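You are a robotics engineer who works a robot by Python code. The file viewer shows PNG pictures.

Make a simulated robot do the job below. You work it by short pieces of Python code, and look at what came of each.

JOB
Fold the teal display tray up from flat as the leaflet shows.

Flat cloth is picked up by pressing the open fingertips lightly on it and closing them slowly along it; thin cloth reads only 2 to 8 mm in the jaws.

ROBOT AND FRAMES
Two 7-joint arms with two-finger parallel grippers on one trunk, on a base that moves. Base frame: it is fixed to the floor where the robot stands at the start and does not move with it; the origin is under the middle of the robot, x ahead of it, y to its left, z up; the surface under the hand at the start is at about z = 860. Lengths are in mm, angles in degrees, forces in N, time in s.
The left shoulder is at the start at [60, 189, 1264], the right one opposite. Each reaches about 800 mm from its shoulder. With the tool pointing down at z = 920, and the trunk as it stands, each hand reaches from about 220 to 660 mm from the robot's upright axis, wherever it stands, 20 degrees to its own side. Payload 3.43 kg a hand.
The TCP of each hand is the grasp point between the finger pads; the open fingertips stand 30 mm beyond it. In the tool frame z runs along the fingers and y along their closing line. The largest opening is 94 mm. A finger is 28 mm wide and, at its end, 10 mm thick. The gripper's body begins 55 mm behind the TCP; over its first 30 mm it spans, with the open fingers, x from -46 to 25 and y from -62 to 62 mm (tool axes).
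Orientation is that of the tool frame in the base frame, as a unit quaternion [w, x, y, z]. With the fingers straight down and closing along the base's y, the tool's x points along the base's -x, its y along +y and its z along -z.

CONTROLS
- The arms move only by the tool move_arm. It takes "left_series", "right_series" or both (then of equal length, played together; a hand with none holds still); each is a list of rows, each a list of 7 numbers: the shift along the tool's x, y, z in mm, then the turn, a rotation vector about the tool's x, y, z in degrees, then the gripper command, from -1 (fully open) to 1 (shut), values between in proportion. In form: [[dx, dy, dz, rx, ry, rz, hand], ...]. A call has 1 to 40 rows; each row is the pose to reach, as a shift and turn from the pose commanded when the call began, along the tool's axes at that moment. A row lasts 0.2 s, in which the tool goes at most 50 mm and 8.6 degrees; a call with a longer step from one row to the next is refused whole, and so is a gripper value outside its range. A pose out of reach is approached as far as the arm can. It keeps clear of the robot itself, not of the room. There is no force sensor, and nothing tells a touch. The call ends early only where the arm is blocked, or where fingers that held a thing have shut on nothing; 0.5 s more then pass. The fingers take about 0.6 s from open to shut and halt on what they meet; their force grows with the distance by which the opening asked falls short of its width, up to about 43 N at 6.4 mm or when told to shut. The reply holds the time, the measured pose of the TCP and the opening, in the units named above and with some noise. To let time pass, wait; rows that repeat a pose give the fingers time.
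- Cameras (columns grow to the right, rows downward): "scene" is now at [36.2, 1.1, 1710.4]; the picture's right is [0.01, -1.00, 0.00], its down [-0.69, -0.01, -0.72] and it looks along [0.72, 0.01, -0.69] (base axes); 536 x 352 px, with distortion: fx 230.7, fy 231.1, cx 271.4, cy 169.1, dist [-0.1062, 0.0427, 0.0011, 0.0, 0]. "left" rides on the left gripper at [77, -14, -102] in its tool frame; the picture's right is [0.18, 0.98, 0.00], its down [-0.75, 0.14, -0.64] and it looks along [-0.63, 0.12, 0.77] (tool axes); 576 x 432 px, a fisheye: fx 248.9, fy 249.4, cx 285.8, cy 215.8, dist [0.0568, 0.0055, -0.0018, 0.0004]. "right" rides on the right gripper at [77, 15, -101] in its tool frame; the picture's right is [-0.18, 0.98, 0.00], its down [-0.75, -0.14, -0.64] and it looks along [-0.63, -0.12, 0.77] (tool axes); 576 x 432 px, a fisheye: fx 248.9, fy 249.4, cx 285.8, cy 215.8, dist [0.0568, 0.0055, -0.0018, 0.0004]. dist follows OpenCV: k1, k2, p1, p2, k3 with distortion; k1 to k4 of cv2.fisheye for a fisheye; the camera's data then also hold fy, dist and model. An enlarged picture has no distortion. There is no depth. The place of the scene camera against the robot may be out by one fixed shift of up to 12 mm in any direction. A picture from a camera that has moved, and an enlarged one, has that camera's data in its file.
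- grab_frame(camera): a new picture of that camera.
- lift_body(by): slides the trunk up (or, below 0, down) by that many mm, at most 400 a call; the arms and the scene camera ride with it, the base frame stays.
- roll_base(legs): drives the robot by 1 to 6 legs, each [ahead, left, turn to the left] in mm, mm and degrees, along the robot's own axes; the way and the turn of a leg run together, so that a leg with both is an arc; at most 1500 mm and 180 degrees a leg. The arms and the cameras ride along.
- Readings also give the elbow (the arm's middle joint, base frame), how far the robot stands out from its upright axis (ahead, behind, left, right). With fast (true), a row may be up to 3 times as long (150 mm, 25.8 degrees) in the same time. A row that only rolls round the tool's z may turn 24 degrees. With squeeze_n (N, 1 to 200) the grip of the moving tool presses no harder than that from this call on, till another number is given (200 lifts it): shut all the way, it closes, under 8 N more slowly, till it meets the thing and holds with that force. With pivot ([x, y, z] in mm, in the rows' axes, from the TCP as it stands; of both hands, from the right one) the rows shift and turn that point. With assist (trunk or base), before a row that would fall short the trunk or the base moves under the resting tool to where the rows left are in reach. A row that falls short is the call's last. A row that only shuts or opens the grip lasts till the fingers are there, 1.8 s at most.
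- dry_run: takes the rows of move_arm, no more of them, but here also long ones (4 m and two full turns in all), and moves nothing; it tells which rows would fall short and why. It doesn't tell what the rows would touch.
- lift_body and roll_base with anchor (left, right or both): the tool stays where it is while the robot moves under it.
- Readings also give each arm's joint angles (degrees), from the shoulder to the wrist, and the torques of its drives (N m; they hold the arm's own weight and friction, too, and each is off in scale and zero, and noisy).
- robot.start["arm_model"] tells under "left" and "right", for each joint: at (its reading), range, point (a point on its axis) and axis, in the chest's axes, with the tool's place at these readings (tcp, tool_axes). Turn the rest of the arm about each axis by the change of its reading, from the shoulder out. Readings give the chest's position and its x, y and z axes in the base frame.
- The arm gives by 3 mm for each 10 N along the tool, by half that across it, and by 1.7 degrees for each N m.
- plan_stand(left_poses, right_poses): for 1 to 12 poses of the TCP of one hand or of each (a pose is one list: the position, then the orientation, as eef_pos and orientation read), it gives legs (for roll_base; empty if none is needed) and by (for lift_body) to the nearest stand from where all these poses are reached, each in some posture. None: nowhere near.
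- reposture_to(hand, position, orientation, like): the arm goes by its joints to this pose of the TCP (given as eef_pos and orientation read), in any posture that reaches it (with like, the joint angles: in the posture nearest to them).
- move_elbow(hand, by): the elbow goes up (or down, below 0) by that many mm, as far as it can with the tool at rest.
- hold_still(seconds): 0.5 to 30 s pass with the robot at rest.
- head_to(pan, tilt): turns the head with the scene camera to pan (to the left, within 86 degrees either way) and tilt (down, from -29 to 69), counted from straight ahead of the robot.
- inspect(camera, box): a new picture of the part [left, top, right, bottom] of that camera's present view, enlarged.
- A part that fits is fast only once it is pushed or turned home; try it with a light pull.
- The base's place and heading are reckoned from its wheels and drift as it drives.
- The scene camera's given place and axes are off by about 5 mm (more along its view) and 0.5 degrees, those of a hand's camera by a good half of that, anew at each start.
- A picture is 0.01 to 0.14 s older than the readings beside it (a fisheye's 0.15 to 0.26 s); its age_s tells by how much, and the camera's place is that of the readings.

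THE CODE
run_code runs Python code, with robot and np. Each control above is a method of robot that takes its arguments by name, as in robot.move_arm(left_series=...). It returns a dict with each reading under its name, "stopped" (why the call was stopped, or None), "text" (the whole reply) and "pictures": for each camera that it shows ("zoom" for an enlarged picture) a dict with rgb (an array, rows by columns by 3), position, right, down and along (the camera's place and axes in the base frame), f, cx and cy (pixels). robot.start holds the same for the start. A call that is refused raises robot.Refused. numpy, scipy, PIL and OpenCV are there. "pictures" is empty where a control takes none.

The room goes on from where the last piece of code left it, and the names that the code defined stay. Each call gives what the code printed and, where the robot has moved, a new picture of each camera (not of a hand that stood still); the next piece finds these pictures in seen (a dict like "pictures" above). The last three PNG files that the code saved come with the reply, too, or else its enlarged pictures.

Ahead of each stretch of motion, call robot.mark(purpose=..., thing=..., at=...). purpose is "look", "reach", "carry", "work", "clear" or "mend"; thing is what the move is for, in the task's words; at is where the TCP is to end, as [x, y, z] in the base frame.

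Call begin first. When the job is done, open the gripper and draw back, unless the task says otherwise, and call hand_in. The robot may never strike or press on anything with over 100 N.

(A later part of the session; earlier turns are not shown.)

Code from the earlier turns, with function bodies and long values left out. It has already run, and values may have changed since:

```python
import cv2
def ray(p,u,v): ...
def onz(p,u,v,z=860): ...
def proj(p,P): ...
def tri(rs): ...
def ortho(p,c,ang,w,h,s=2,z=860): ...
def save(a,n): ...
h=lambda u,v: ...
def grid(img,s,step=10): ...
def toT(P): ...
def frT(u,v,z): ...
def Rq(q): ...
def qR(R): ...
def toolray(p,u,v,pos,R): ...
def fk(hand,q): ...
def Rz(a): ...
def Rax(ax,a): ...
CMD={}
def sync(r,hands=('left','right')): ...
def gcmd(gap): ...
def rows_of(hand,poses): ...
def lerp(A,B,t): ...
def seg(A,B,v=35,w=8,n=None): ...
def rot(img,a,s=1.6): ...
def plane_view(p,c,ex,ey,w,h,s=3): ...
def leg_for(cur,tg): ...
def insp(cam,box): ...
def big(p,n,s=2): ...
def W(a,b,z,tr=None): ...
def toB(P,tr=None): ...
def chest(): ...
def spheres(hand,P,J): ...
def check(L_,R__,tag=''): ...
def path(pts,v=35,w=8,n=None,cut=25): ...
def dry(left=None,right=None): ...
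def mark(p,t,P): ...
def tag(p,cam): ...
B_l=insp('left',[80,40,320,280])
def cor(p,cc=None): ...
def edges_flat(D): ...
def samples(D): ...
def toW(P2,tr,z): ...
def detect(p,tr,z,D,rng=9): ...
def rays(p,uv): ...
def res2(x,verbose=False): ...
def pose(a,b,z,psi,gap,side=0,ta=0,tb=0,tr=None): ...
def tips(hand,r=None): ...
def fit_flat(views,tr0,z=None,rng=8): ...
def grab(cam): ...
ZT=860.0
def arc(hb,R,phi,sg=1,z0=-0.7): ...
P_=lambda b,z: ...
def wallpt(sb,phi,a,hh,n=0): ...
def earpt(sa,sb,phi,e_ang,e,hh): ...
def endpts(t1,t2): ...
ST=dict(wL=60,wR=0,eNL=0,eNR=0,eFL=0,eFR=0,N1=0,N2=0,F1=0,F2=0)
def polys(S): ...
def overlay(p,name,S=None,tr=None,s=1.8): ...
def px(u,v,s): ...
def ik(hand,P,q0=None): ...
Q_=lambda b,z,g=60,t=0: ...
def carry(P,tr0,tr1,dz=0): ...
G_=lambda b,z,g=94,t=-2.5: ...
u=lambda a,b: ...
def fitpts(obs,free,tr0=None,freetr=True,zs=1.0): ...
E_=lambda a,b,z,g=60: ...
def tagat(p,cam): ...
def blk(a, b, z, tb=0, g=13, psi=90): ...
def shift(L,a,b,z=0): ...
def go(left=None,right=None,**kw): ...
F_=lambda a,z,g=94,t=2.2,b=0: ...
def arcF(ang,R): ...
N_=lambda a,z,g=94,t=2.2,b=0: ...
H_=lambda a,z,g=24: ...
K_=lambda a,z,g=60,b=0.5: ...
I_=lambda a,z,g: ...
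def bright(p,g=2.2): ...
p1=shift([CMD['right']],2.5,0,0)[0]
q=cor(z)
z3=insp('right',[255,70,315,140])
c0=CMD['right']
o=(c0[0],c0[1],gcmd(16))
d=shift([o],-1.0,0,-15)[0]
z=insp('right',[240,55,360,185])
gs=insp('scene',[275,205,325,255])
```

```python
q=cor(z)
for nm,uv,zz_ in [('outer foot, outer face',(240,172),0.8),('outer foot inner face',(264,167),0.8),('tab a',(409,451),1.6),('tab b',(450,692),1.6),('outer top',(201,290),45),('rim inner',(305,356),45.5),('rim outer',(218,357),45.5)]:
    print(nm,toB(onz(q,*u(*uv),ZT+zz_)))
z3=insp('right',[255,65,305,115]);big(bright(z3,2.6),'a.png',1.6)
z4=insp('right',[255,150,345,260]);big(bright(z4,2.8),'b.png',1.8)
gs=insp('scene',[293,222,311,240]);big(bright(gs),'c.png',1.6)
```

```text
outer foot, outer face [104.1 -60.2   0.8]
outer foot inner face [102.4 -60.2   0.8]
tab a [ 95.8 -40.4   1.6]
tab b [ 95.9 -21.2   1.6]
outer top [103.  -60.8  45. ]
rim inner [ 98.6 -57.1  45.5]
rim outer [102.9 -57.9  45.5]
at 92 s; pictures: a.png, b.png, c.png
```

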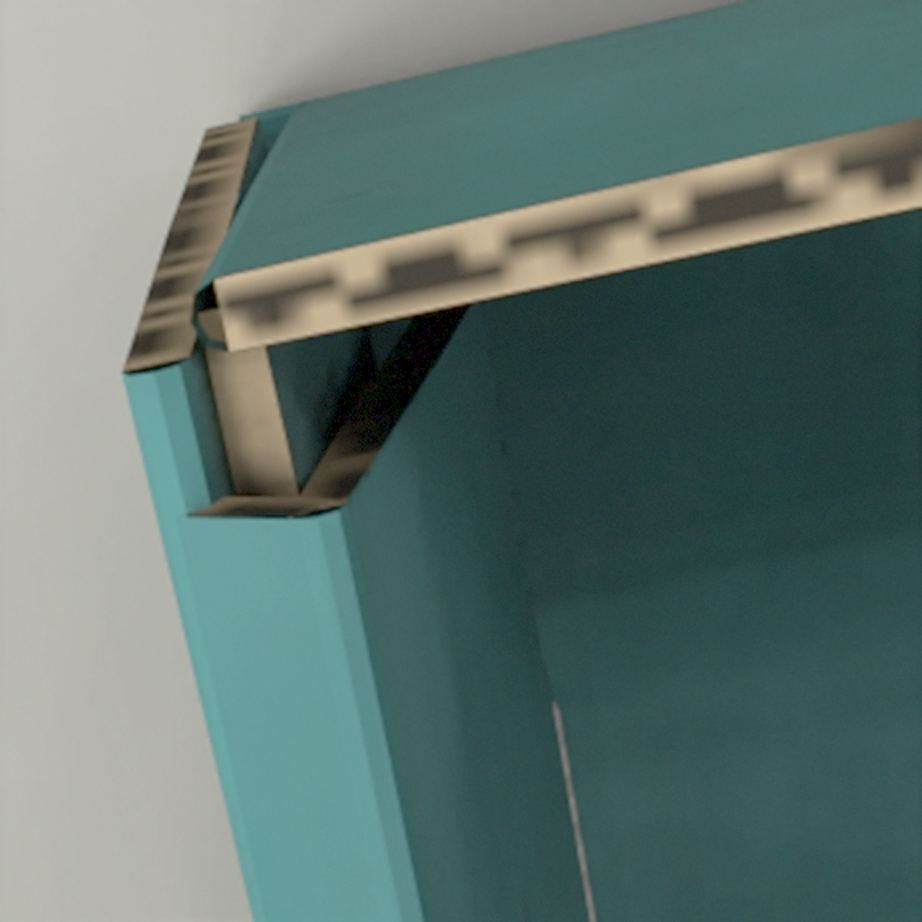

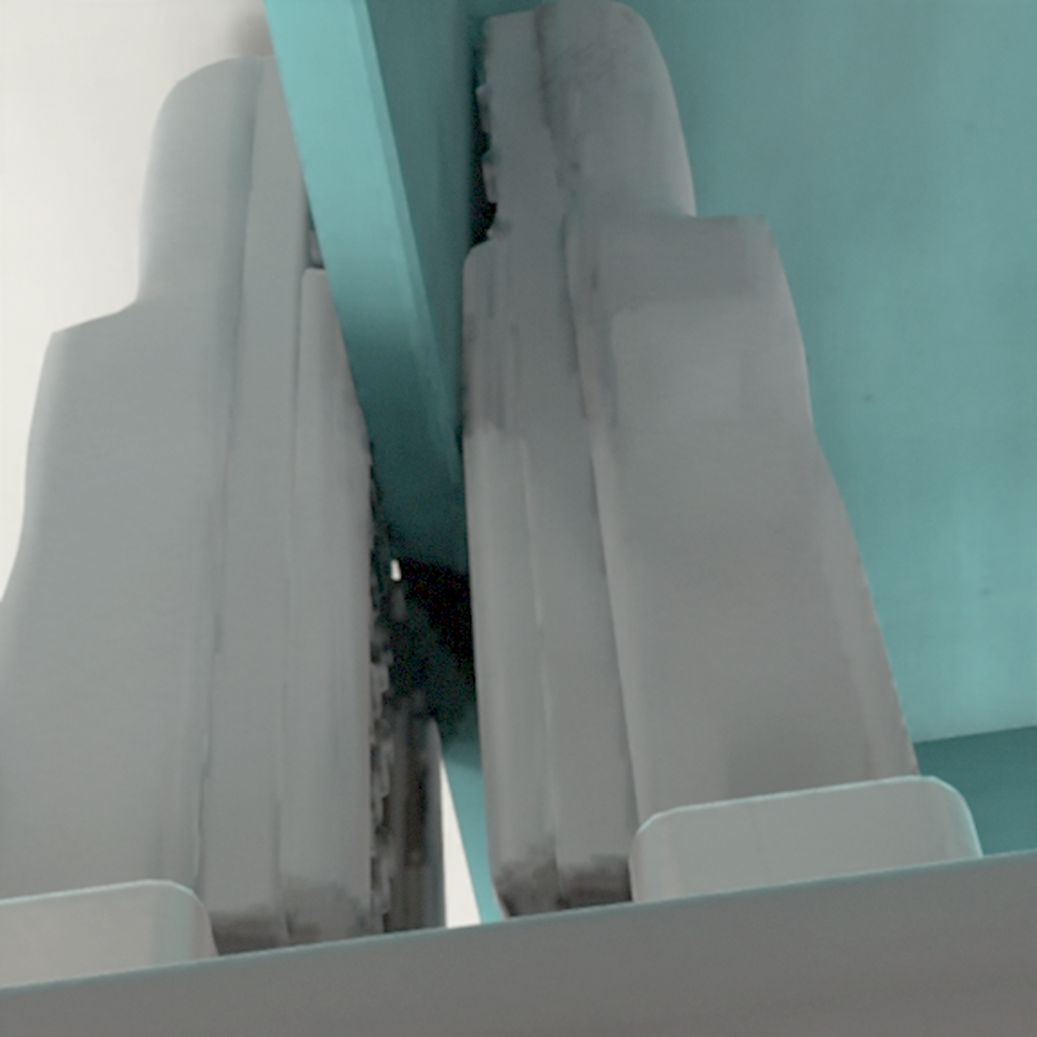

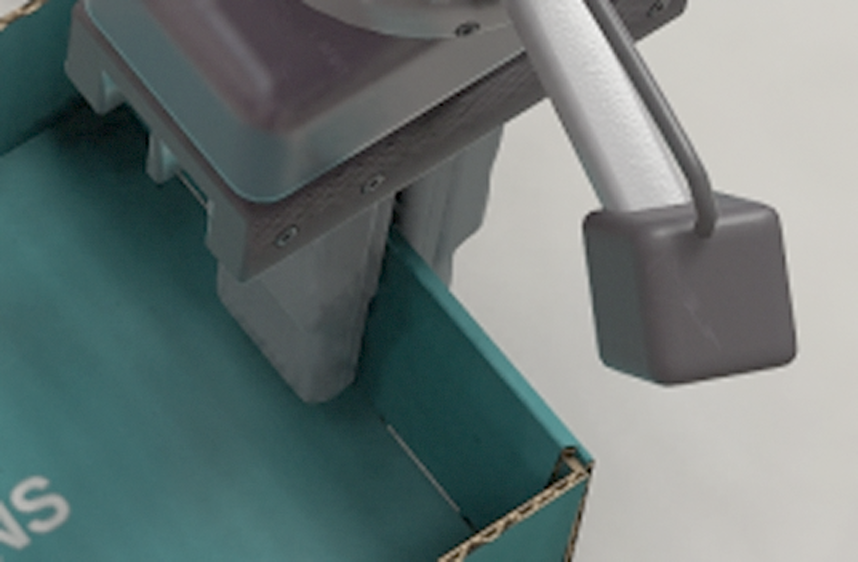

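```python
c0=CMD['right']
pr=[c0]+[shift([c0],0.7,0,dz)[0] for dz in (-5,-10,-14)]
mark('work','far inner wall',pr[-1]);r=go(right=pr,squeeze_n=8);print(tips('left'),tips('right'))
z=insp('right',[240,55,360,185]);big(bright(z),'b.png',1.8)
z3=insp('right',[255,65,305,115]);big(bright(z3,2.6),'a.png',1.3)
gs=insp('scene',[293,222,311,240]);big(bright(gs),'c.png',1.6)
```

```text
left [684.8, 158.3, 925.6] err [-1.2  1.   2.1] [-0.3 -0.3 -0. ] gap 31.1 q [-19.7, 43.7, 32.5, 90.4, -0.5, 13.0, -35.9] tau [-1.16, -10.41, -9.25, -0.78, -0.08, -0.45, 0.0]
right [704.5, -53.8, 892.0] err [-1.2 -2.1 11.5] [ 0.6 -0.4 -0. ] gap 10.5 q [-9.0, 66.2, 18.4, 64.8, 1.2, 30.4, -25.9] tau [-0.67, -6.07, -2.55, -1.03, 0.25, -0.58, 0.01]
t 93.1 chest [295.8, 298.6, 1267.5]
[array([-112.2,   14.9,   35.7]), array([-112.2,  -16.2,   35.5])] [array([95.1, -0.2,  2.1]), array([105.6,  -0.2,   2. ])]
at 93 s; pictures: scene, right, b.png, a.png, c.png
```

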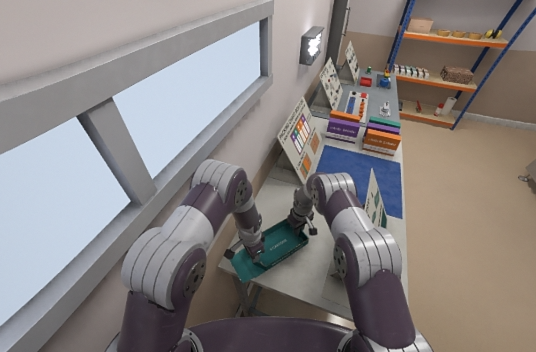

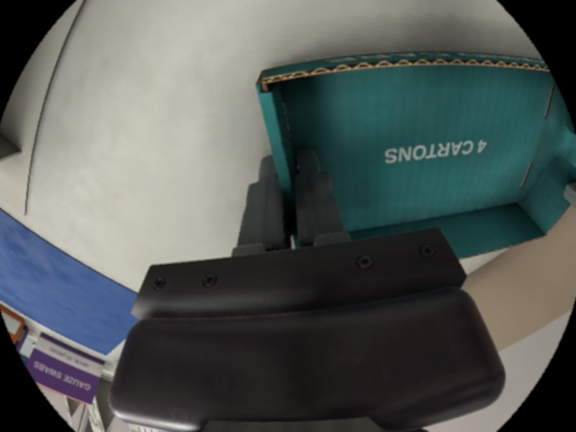

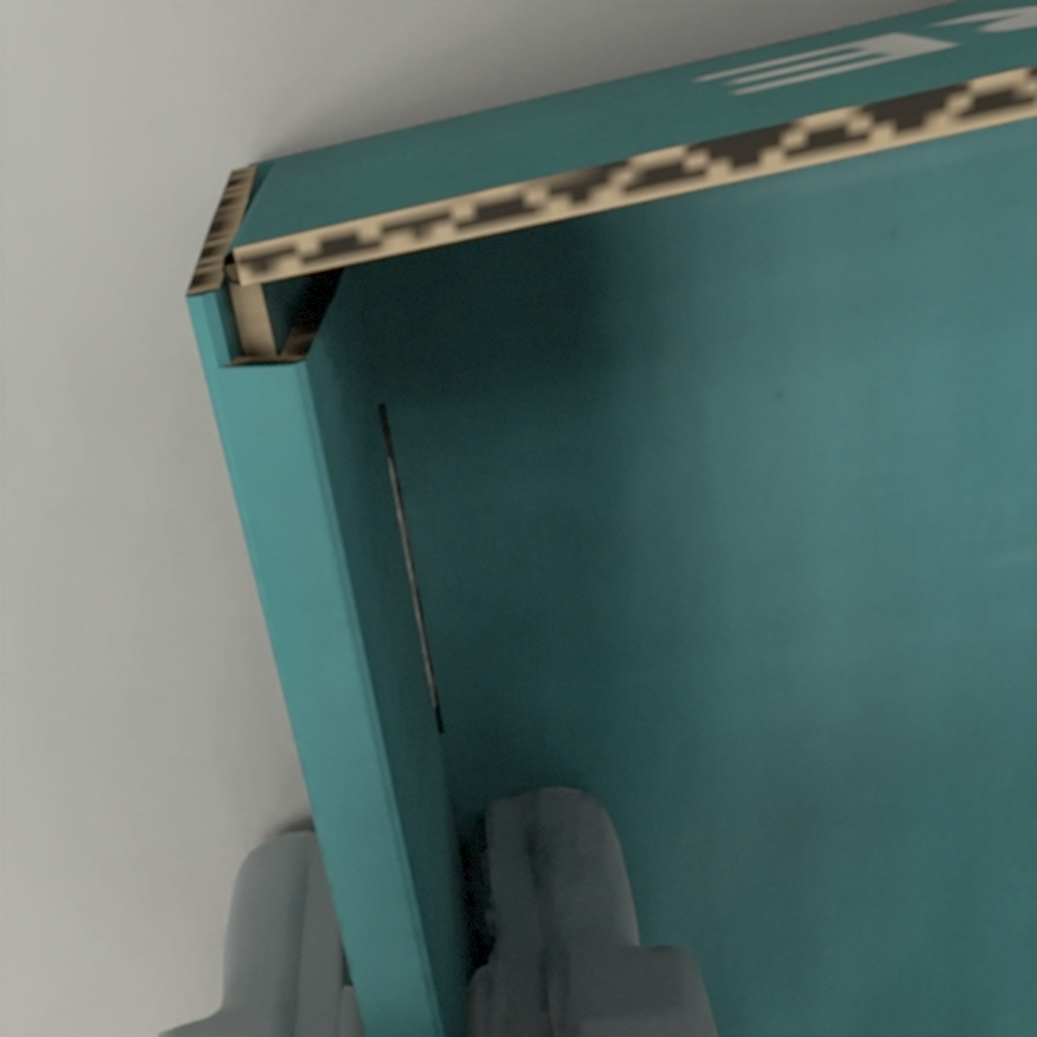

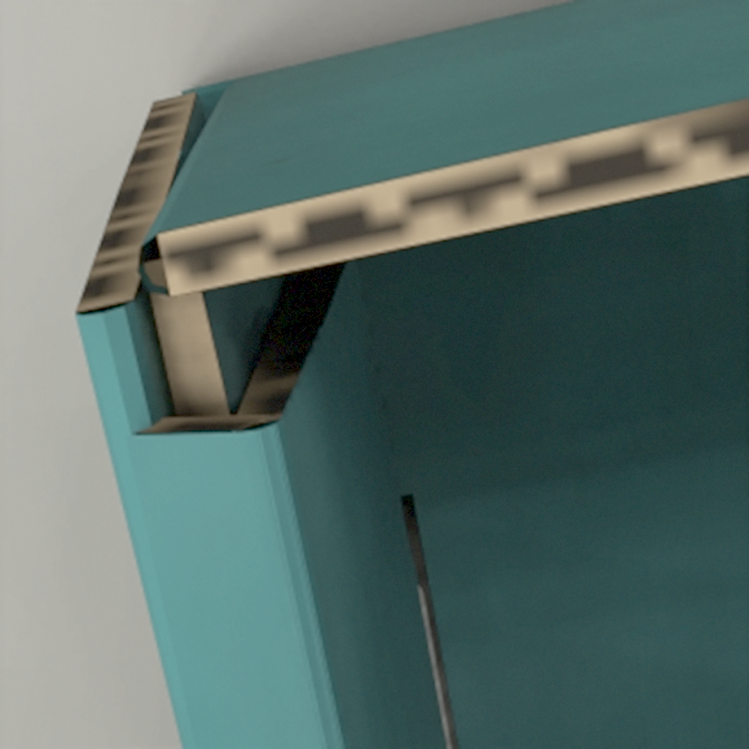

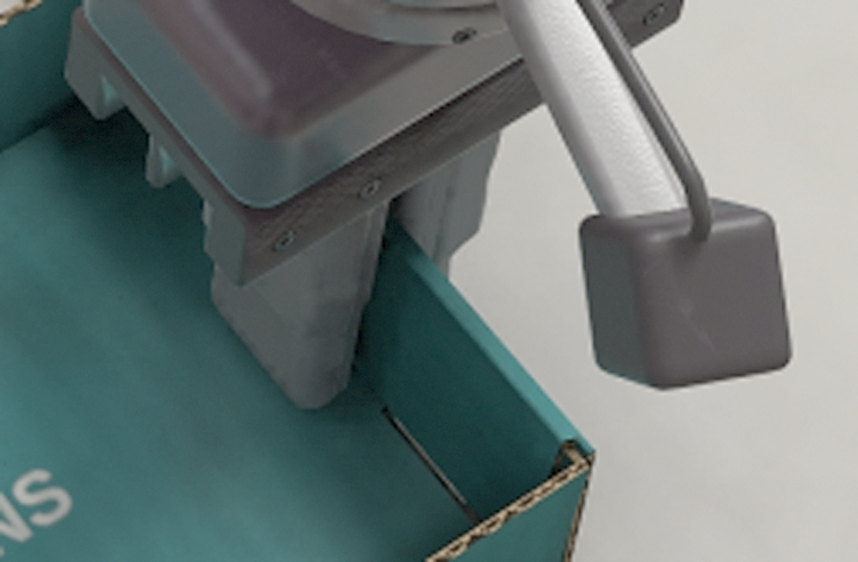

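```python
TR=[*(W(3.3,0.3,0)[:2]),-84.7]
C_=lambda a,z,g:pose(a-2,0.7,z-1.8,90,g)
c0=CMD['right']
pr=[C_(97.3,6,24),C_(97.3,30,24),C_(96,55,24),C_(81,55,24)]
mark('reach','far end wall rim',pr[-1]);r=go(right=pr,squeeze_n=200);print(tips('right'))
z=insp('right',[225,55,365,255]);big(bright(z),'a.png',1.8)
gs=insp('scene',[293,222,311,240]);big(bright(gs),'c.png',1.6)
```

```text
left [686.5, 156.9, 924.3] err [ 0.5 -0.4  0.8] [-0.2 -0.3 -0. ] gap 31.8 q [-19.8, 43.6, 32.7, 90.6, -0.2, 12.7, -36.0] tau [-0.11, -12.55, -11.11, -1.05, -0.15, -0.38, -0.03]
right [703.6, -39.9, 944.4] err [-0.8 -4.5  1.2] [ 0.2  0.1 -0.1] gap 24.1 q [-11.1, 55.6, 19.9, 73.0, 0.2, 31.7, -22.9] tau [0.44, -14.37, -7.61, -4.01, 0.11, 0.11, -0.03]
t 94.5 chest [299.6, 296.3, 1267.0]
[array([71.2, -0.5, 54.4]), array([95.3, -0.6, 54.4])]
at 95 s; pictures: scene, right, a.png, c.png
```

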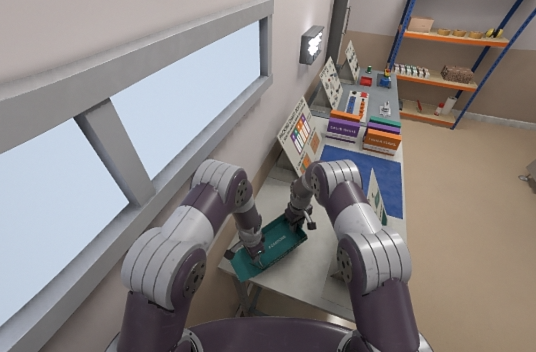

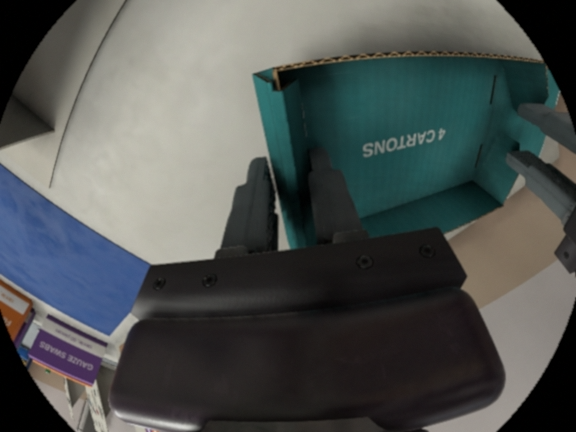

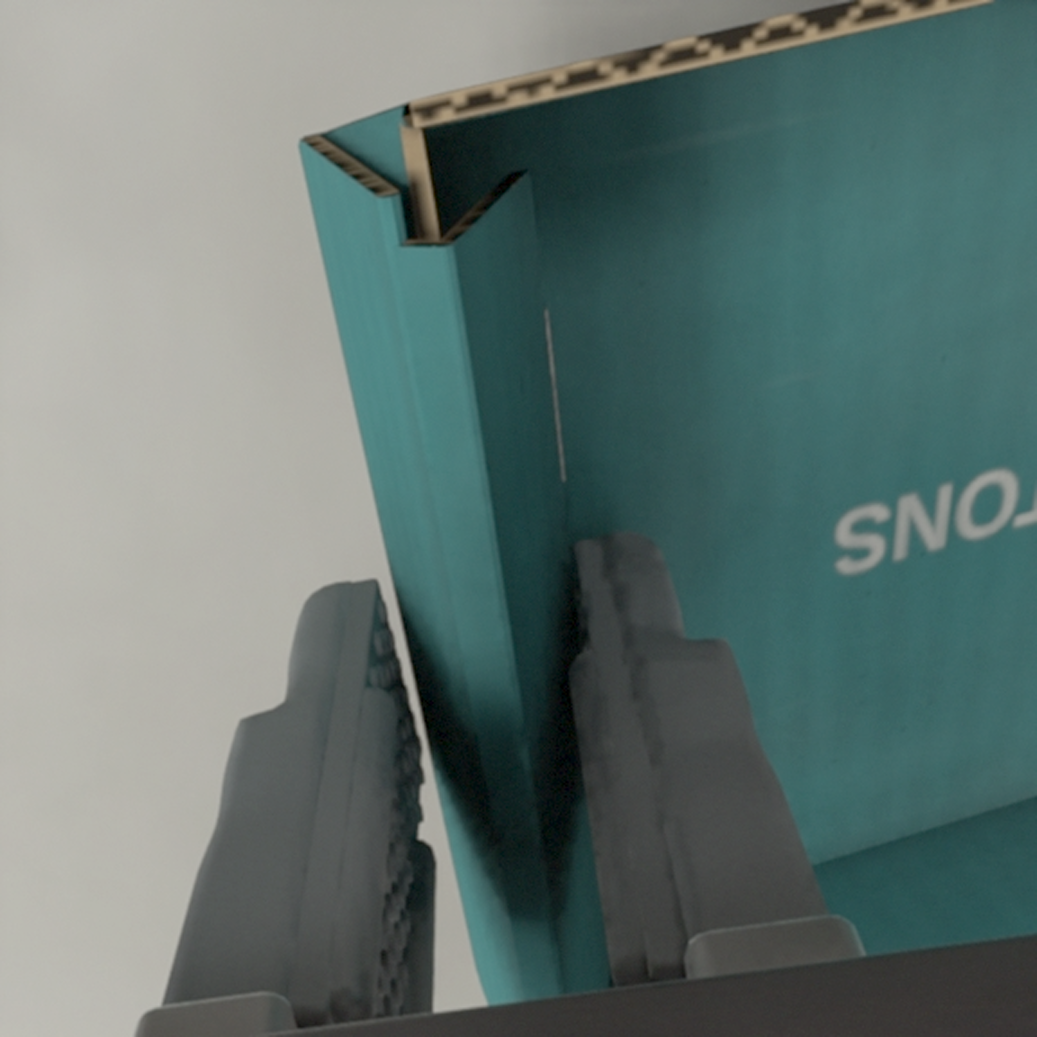

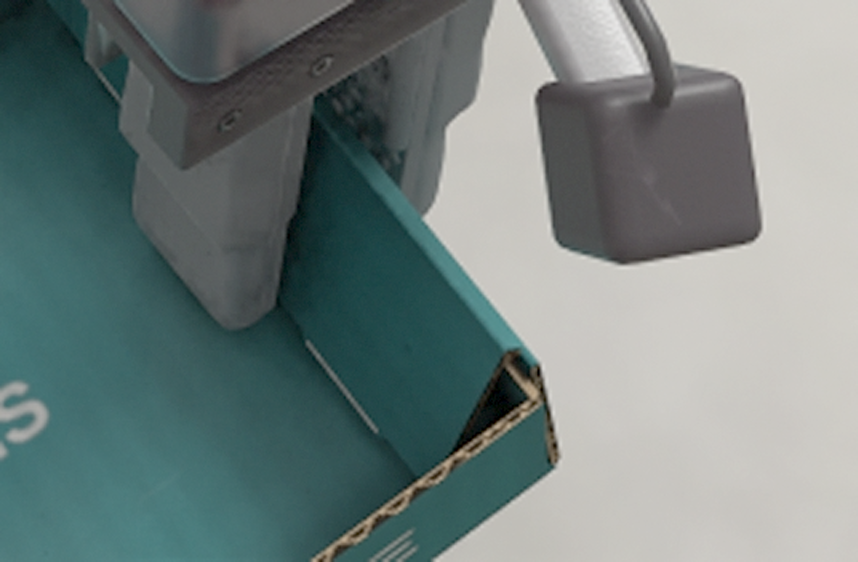

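```python
import inspect as _i
print(TR, ST)
print(tips('left'),tips('right'))
print(CMD)
p1=insp('scene',[228,200,338,290]); 
p2=insp('right',[150,30,450,255]);
p3=insp('left',[130,60,450,300])
```

```text
[np.float64(696.3886723122774), np.float64(43.17265347192045), -84.7] {'wL': 88, 'wR': 88, 'eNL': 70, 'eNR': 70, 'eFL': 90, 'eFR': 90, 'N1': 0, 'N2': 0, 'F1': 90, 'F2': 180}
[array([-114. ,   16.7,   34.4]), array([-114. ,  -15.1,   34.2])] [array([71.2, -0.5, 54.4]), array([95.3, -0.6, 54.4])]
{'left': (array([686. , 157.3, 923.5]), array([[-0.1,  1. ,  0. ],
       [ 1. ,  0.1,  0. ],
       [ 0. ,  0. , -1. ]]), 0.3191489361702128), 'right': (array([704.4, -35.4, 943.2]), array([[-1. , -0.1,  0. ],
       [-0.1,  1. ,  0. ],
       [ 0. ,  0. , -1. ]]), 0.4893617021276596)}
at 95 s; pictures: 283_zoom.png, 284_zoom.png, 285_zoom.png
```

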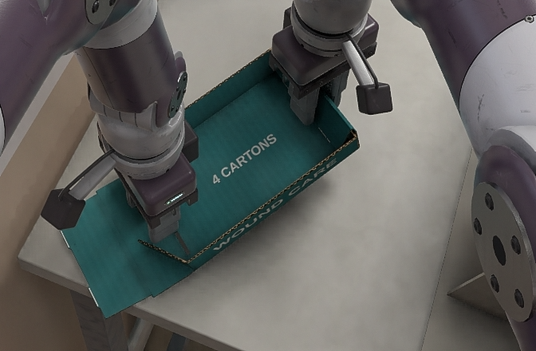

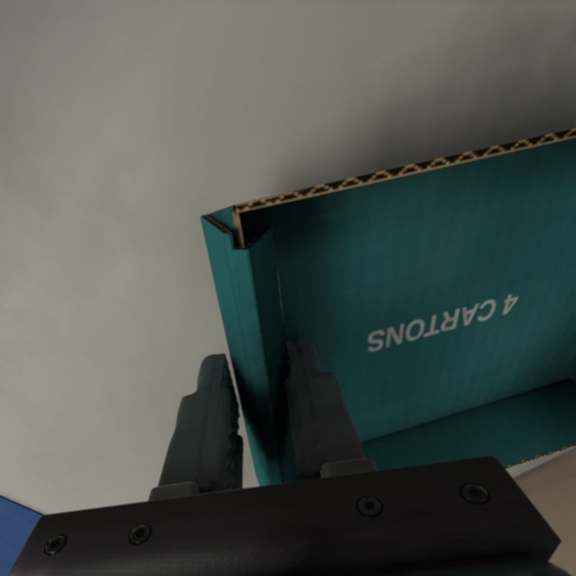

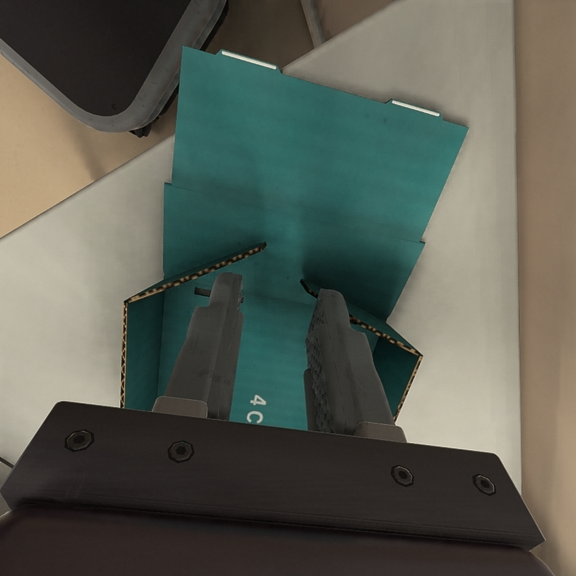

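```python
s1=insp('scene',[272,205,312,245]); s2=insp('scene',[238,235,288,280]); r1=insp('right',[220,70,380,230])
for p,n in ((s1,'a.png'),(s2,'b.png'),(r1,'c.png')):
    im=np.clip((p['rgb']/255.)**0.6*255,0,255).astype(np.uint8)
    save(cv2.resize(im,None,fx=1.8,fy=1.8,interpolation=cv2.INTER_CUBIC),n)
```

```text
at 95 s; pictures: a.png, b.png, c.png
```

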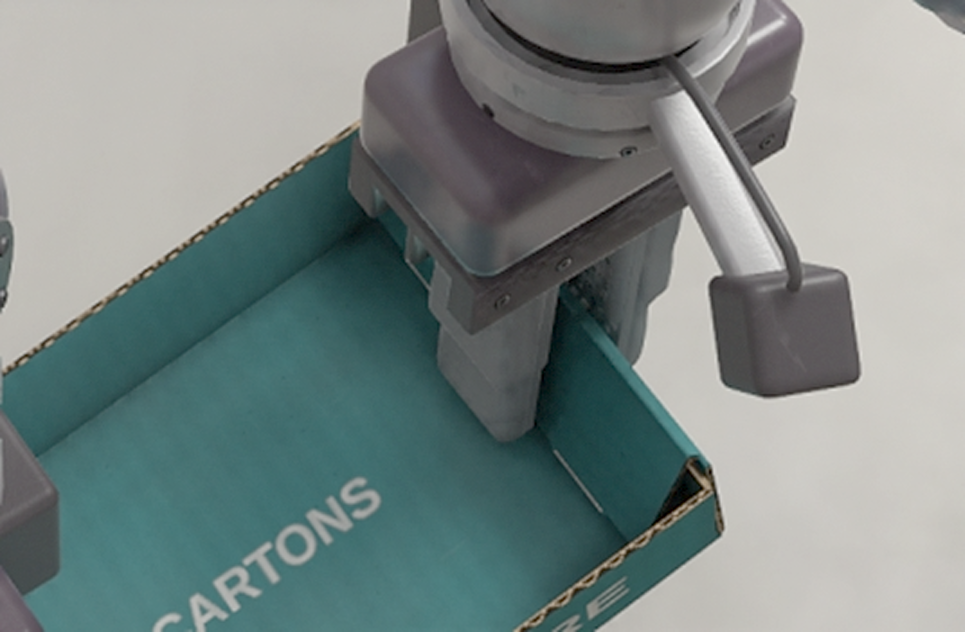

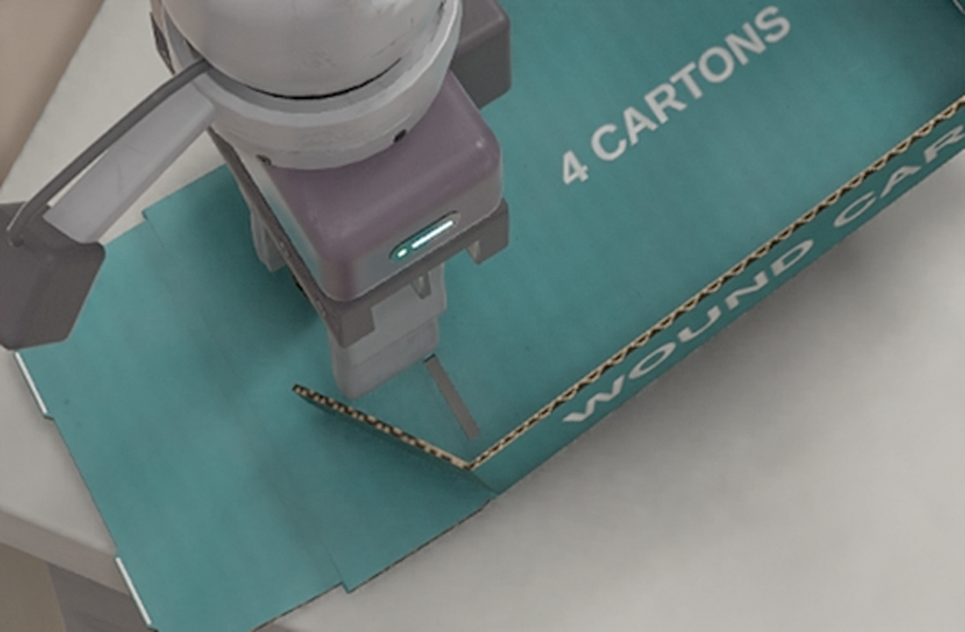

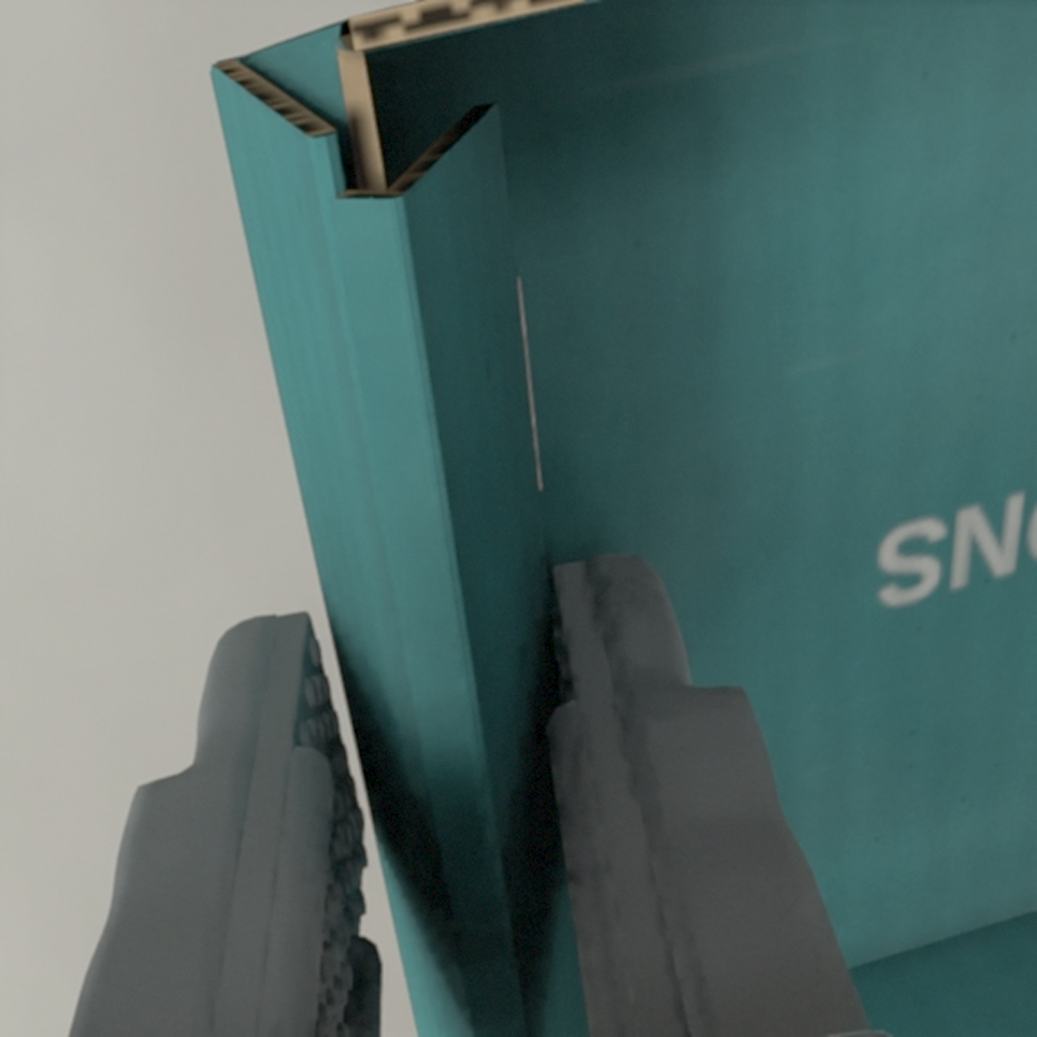

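```python
def T2(A,B):
    P,res=tri([ray(cor(A[0]),*u(*A[1])),ray(cor(B[0]),*u(*B[1]))]);return toB(P).round(1),np.round(res,1)
print('wall top far',T2((s1,(712,485)),(r1,(348,35))))
print('floor corner far',T2((s1,(722,533)),(r1,(214,67))))
print('tab outer',T2((s1,(601,511)),(r1,(519,278))))
print('tab inner',T2((s1,(555,450)),(r1,(541,490))))
print('rim inner corner',T2((s1,(693,459)),(r1,(400,193))))
print('rim outer corner',T2((s1,(703,455)),(r1,(340,193))))
for n,uv in (('near corner',(497,492)),('slot in',(431,359)),('slot out',(475,438)),('flap c',(347,591)),('tab',(118,558)),('tab',(150,625)),('tab',(15,352)),('tab',(45,415))):
    print(n,toB(onz(cor(s2),*u(*uv),z=861.5)).round(1))
l1=insp('left',[290,150,400,260])
save(cv2.resize(np.clip((l1['rgb']/255.)**0.6*255,0,255).astype(np.uint8),None,fx=1.8,fy=1.8,interpolation=cv2.INTER_CUBIC),'a.png')
l2=insp('left',[180,150,290,260])
save(cv2.resize(np.clip((l2['rgb']/255.)**0.6*255,0,255).astype(np.uint8),None,fx=1.8,fy=1.8,interpolation=cv2.INTER_CUBIC),'b.png')
r2=grab('right');save(cv2.resize(np.clip((r2['rgb']/255.)**0.6*255,0,255).astype(np.uint8),None,fx=1.8,fy=1.8,interpolation=cv2.INTER_CUBIC),'c.png')
```

```text
wall top far (array([ 77.1, -65.1,  92.2]), array([0.4, 0.4]))
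floor corner far (array([ 90.9, -60.2,  49. ]), array([0.5, 0.5]))
tab outer (array([ 68.7, -40.2,  51.7]), array([0.2, 0.2]))
tab inner (array([ 69.4, -21.2,  52.2]), array([0., 0.]))
rim inner corner (array([ 76. , -58. ,  95.2]), array([0.3, 0.3]))
rim outer corner (array([ 79.5, -58.1,  93.6]), array([0.1, 0.1]))
near corner [-101.1  -53.5    1.5]
slot in [-96.9 -13.2   1.5]
slot out [-98.3 -38.2   1.5]
flap c [-147.1  -53.3    1.5]
tab [-192.8  -13.     1.5]
tab [-193.7  -32.5    1.5]
tab [-190.9   51.5    1.5]
tab [-191.9   31.4    1.5]
at 95 s; pictures: a.png, b.png, c.png
```

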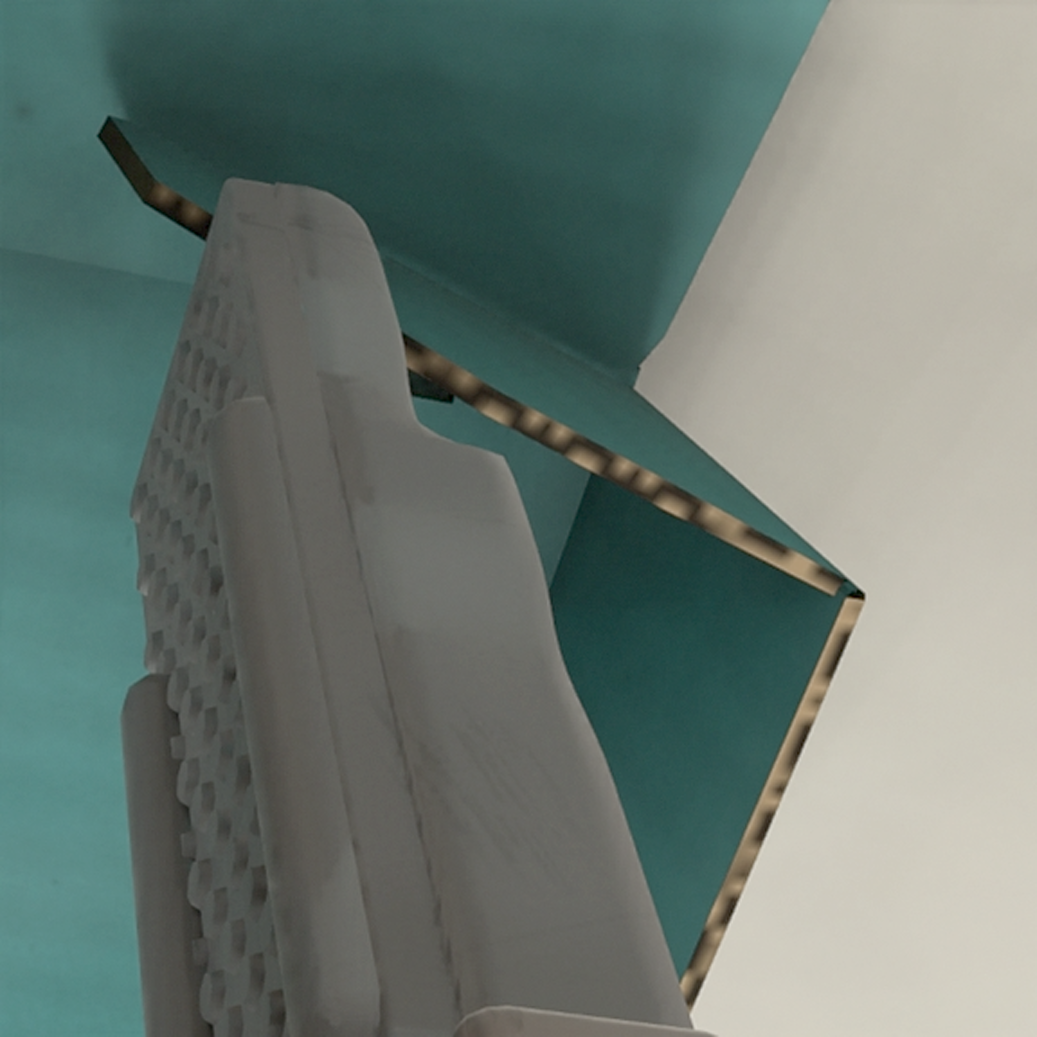

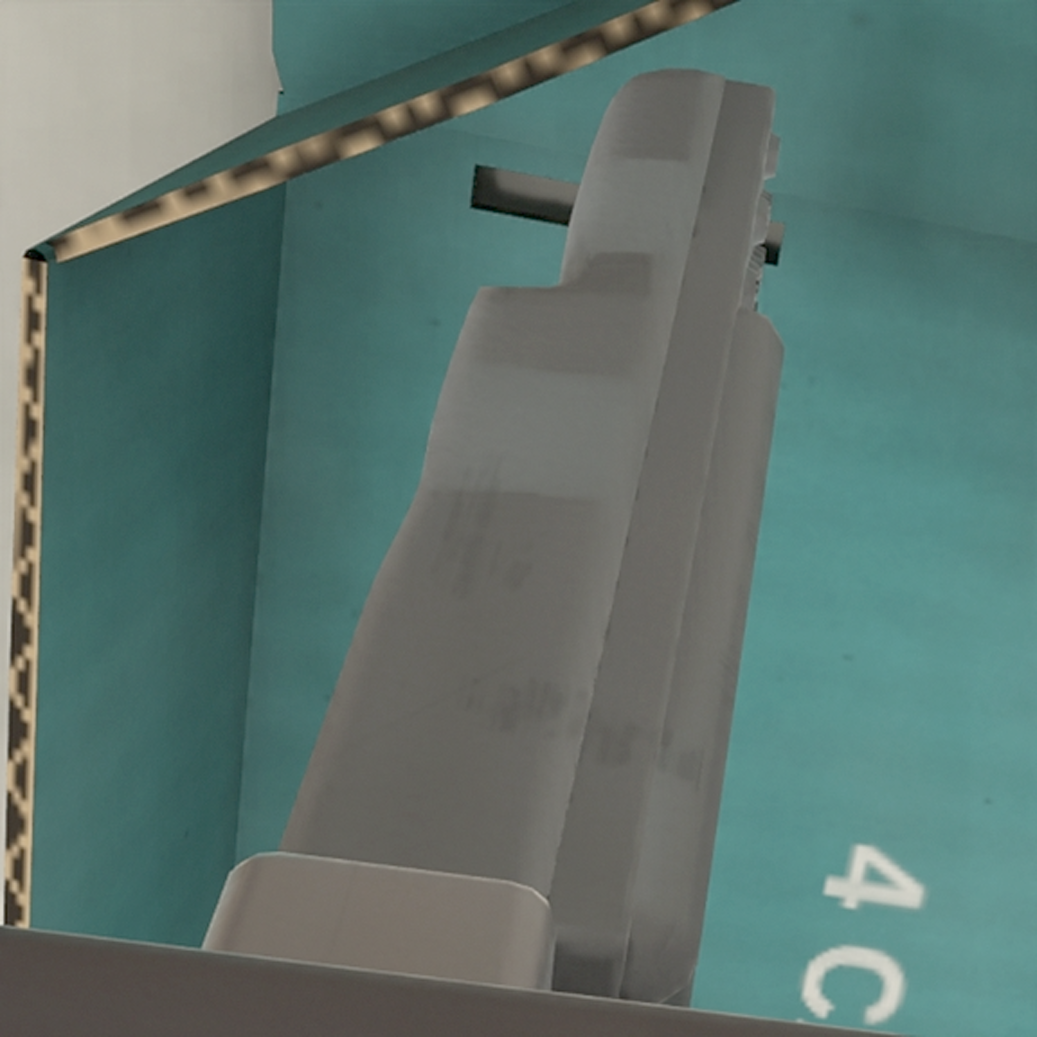

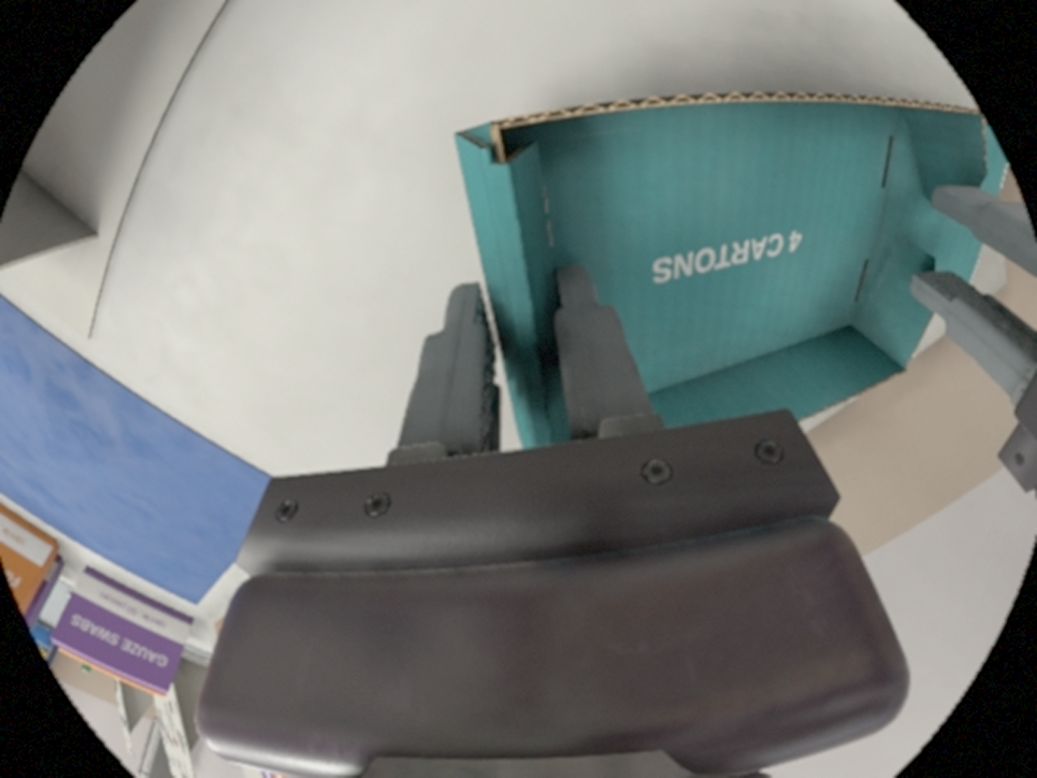

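```python
import os,glob
print(os.getcwd(),sorted(glob.glob('*.png'))[-60:])
def gam(p,n,s=1.8,g=0.6): save(cv2.resize(np.clip((p['rgb']/255.)**g*255,0,255).astype(np.uint8),None,fx=s,fy=s,interpolation=cv2.INTER_CUBIC),n)
t1=insp('left',[325,45,385,105]);gam(t1,'a.png')
t2=insp('left',[230,15,300,85]);gam(t2,'b.png')
t3=insp('right',[250,65,310,125]);gam(t3,'c.png')
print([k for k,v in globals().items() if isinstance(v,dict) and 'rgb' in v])
```

```text
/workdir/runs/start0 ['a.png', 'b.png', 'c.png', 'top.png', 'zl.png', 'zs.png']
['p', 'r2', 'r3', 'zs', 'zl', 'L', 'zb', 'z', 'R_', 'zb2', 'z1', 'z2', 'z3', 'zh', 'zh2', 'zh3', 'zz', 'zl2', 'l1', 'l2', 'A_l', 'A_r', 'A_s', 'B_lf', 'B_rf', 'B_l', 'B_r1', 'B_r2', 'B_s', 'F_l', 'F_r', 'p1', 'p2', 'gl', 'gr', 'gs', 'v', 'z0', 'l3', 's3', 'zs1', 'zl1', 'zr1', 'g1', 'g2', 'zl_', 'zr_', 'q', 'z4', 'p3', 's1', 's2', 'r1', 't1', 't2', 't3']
at 95 s; pictures: a.png, b.png, c.png
```

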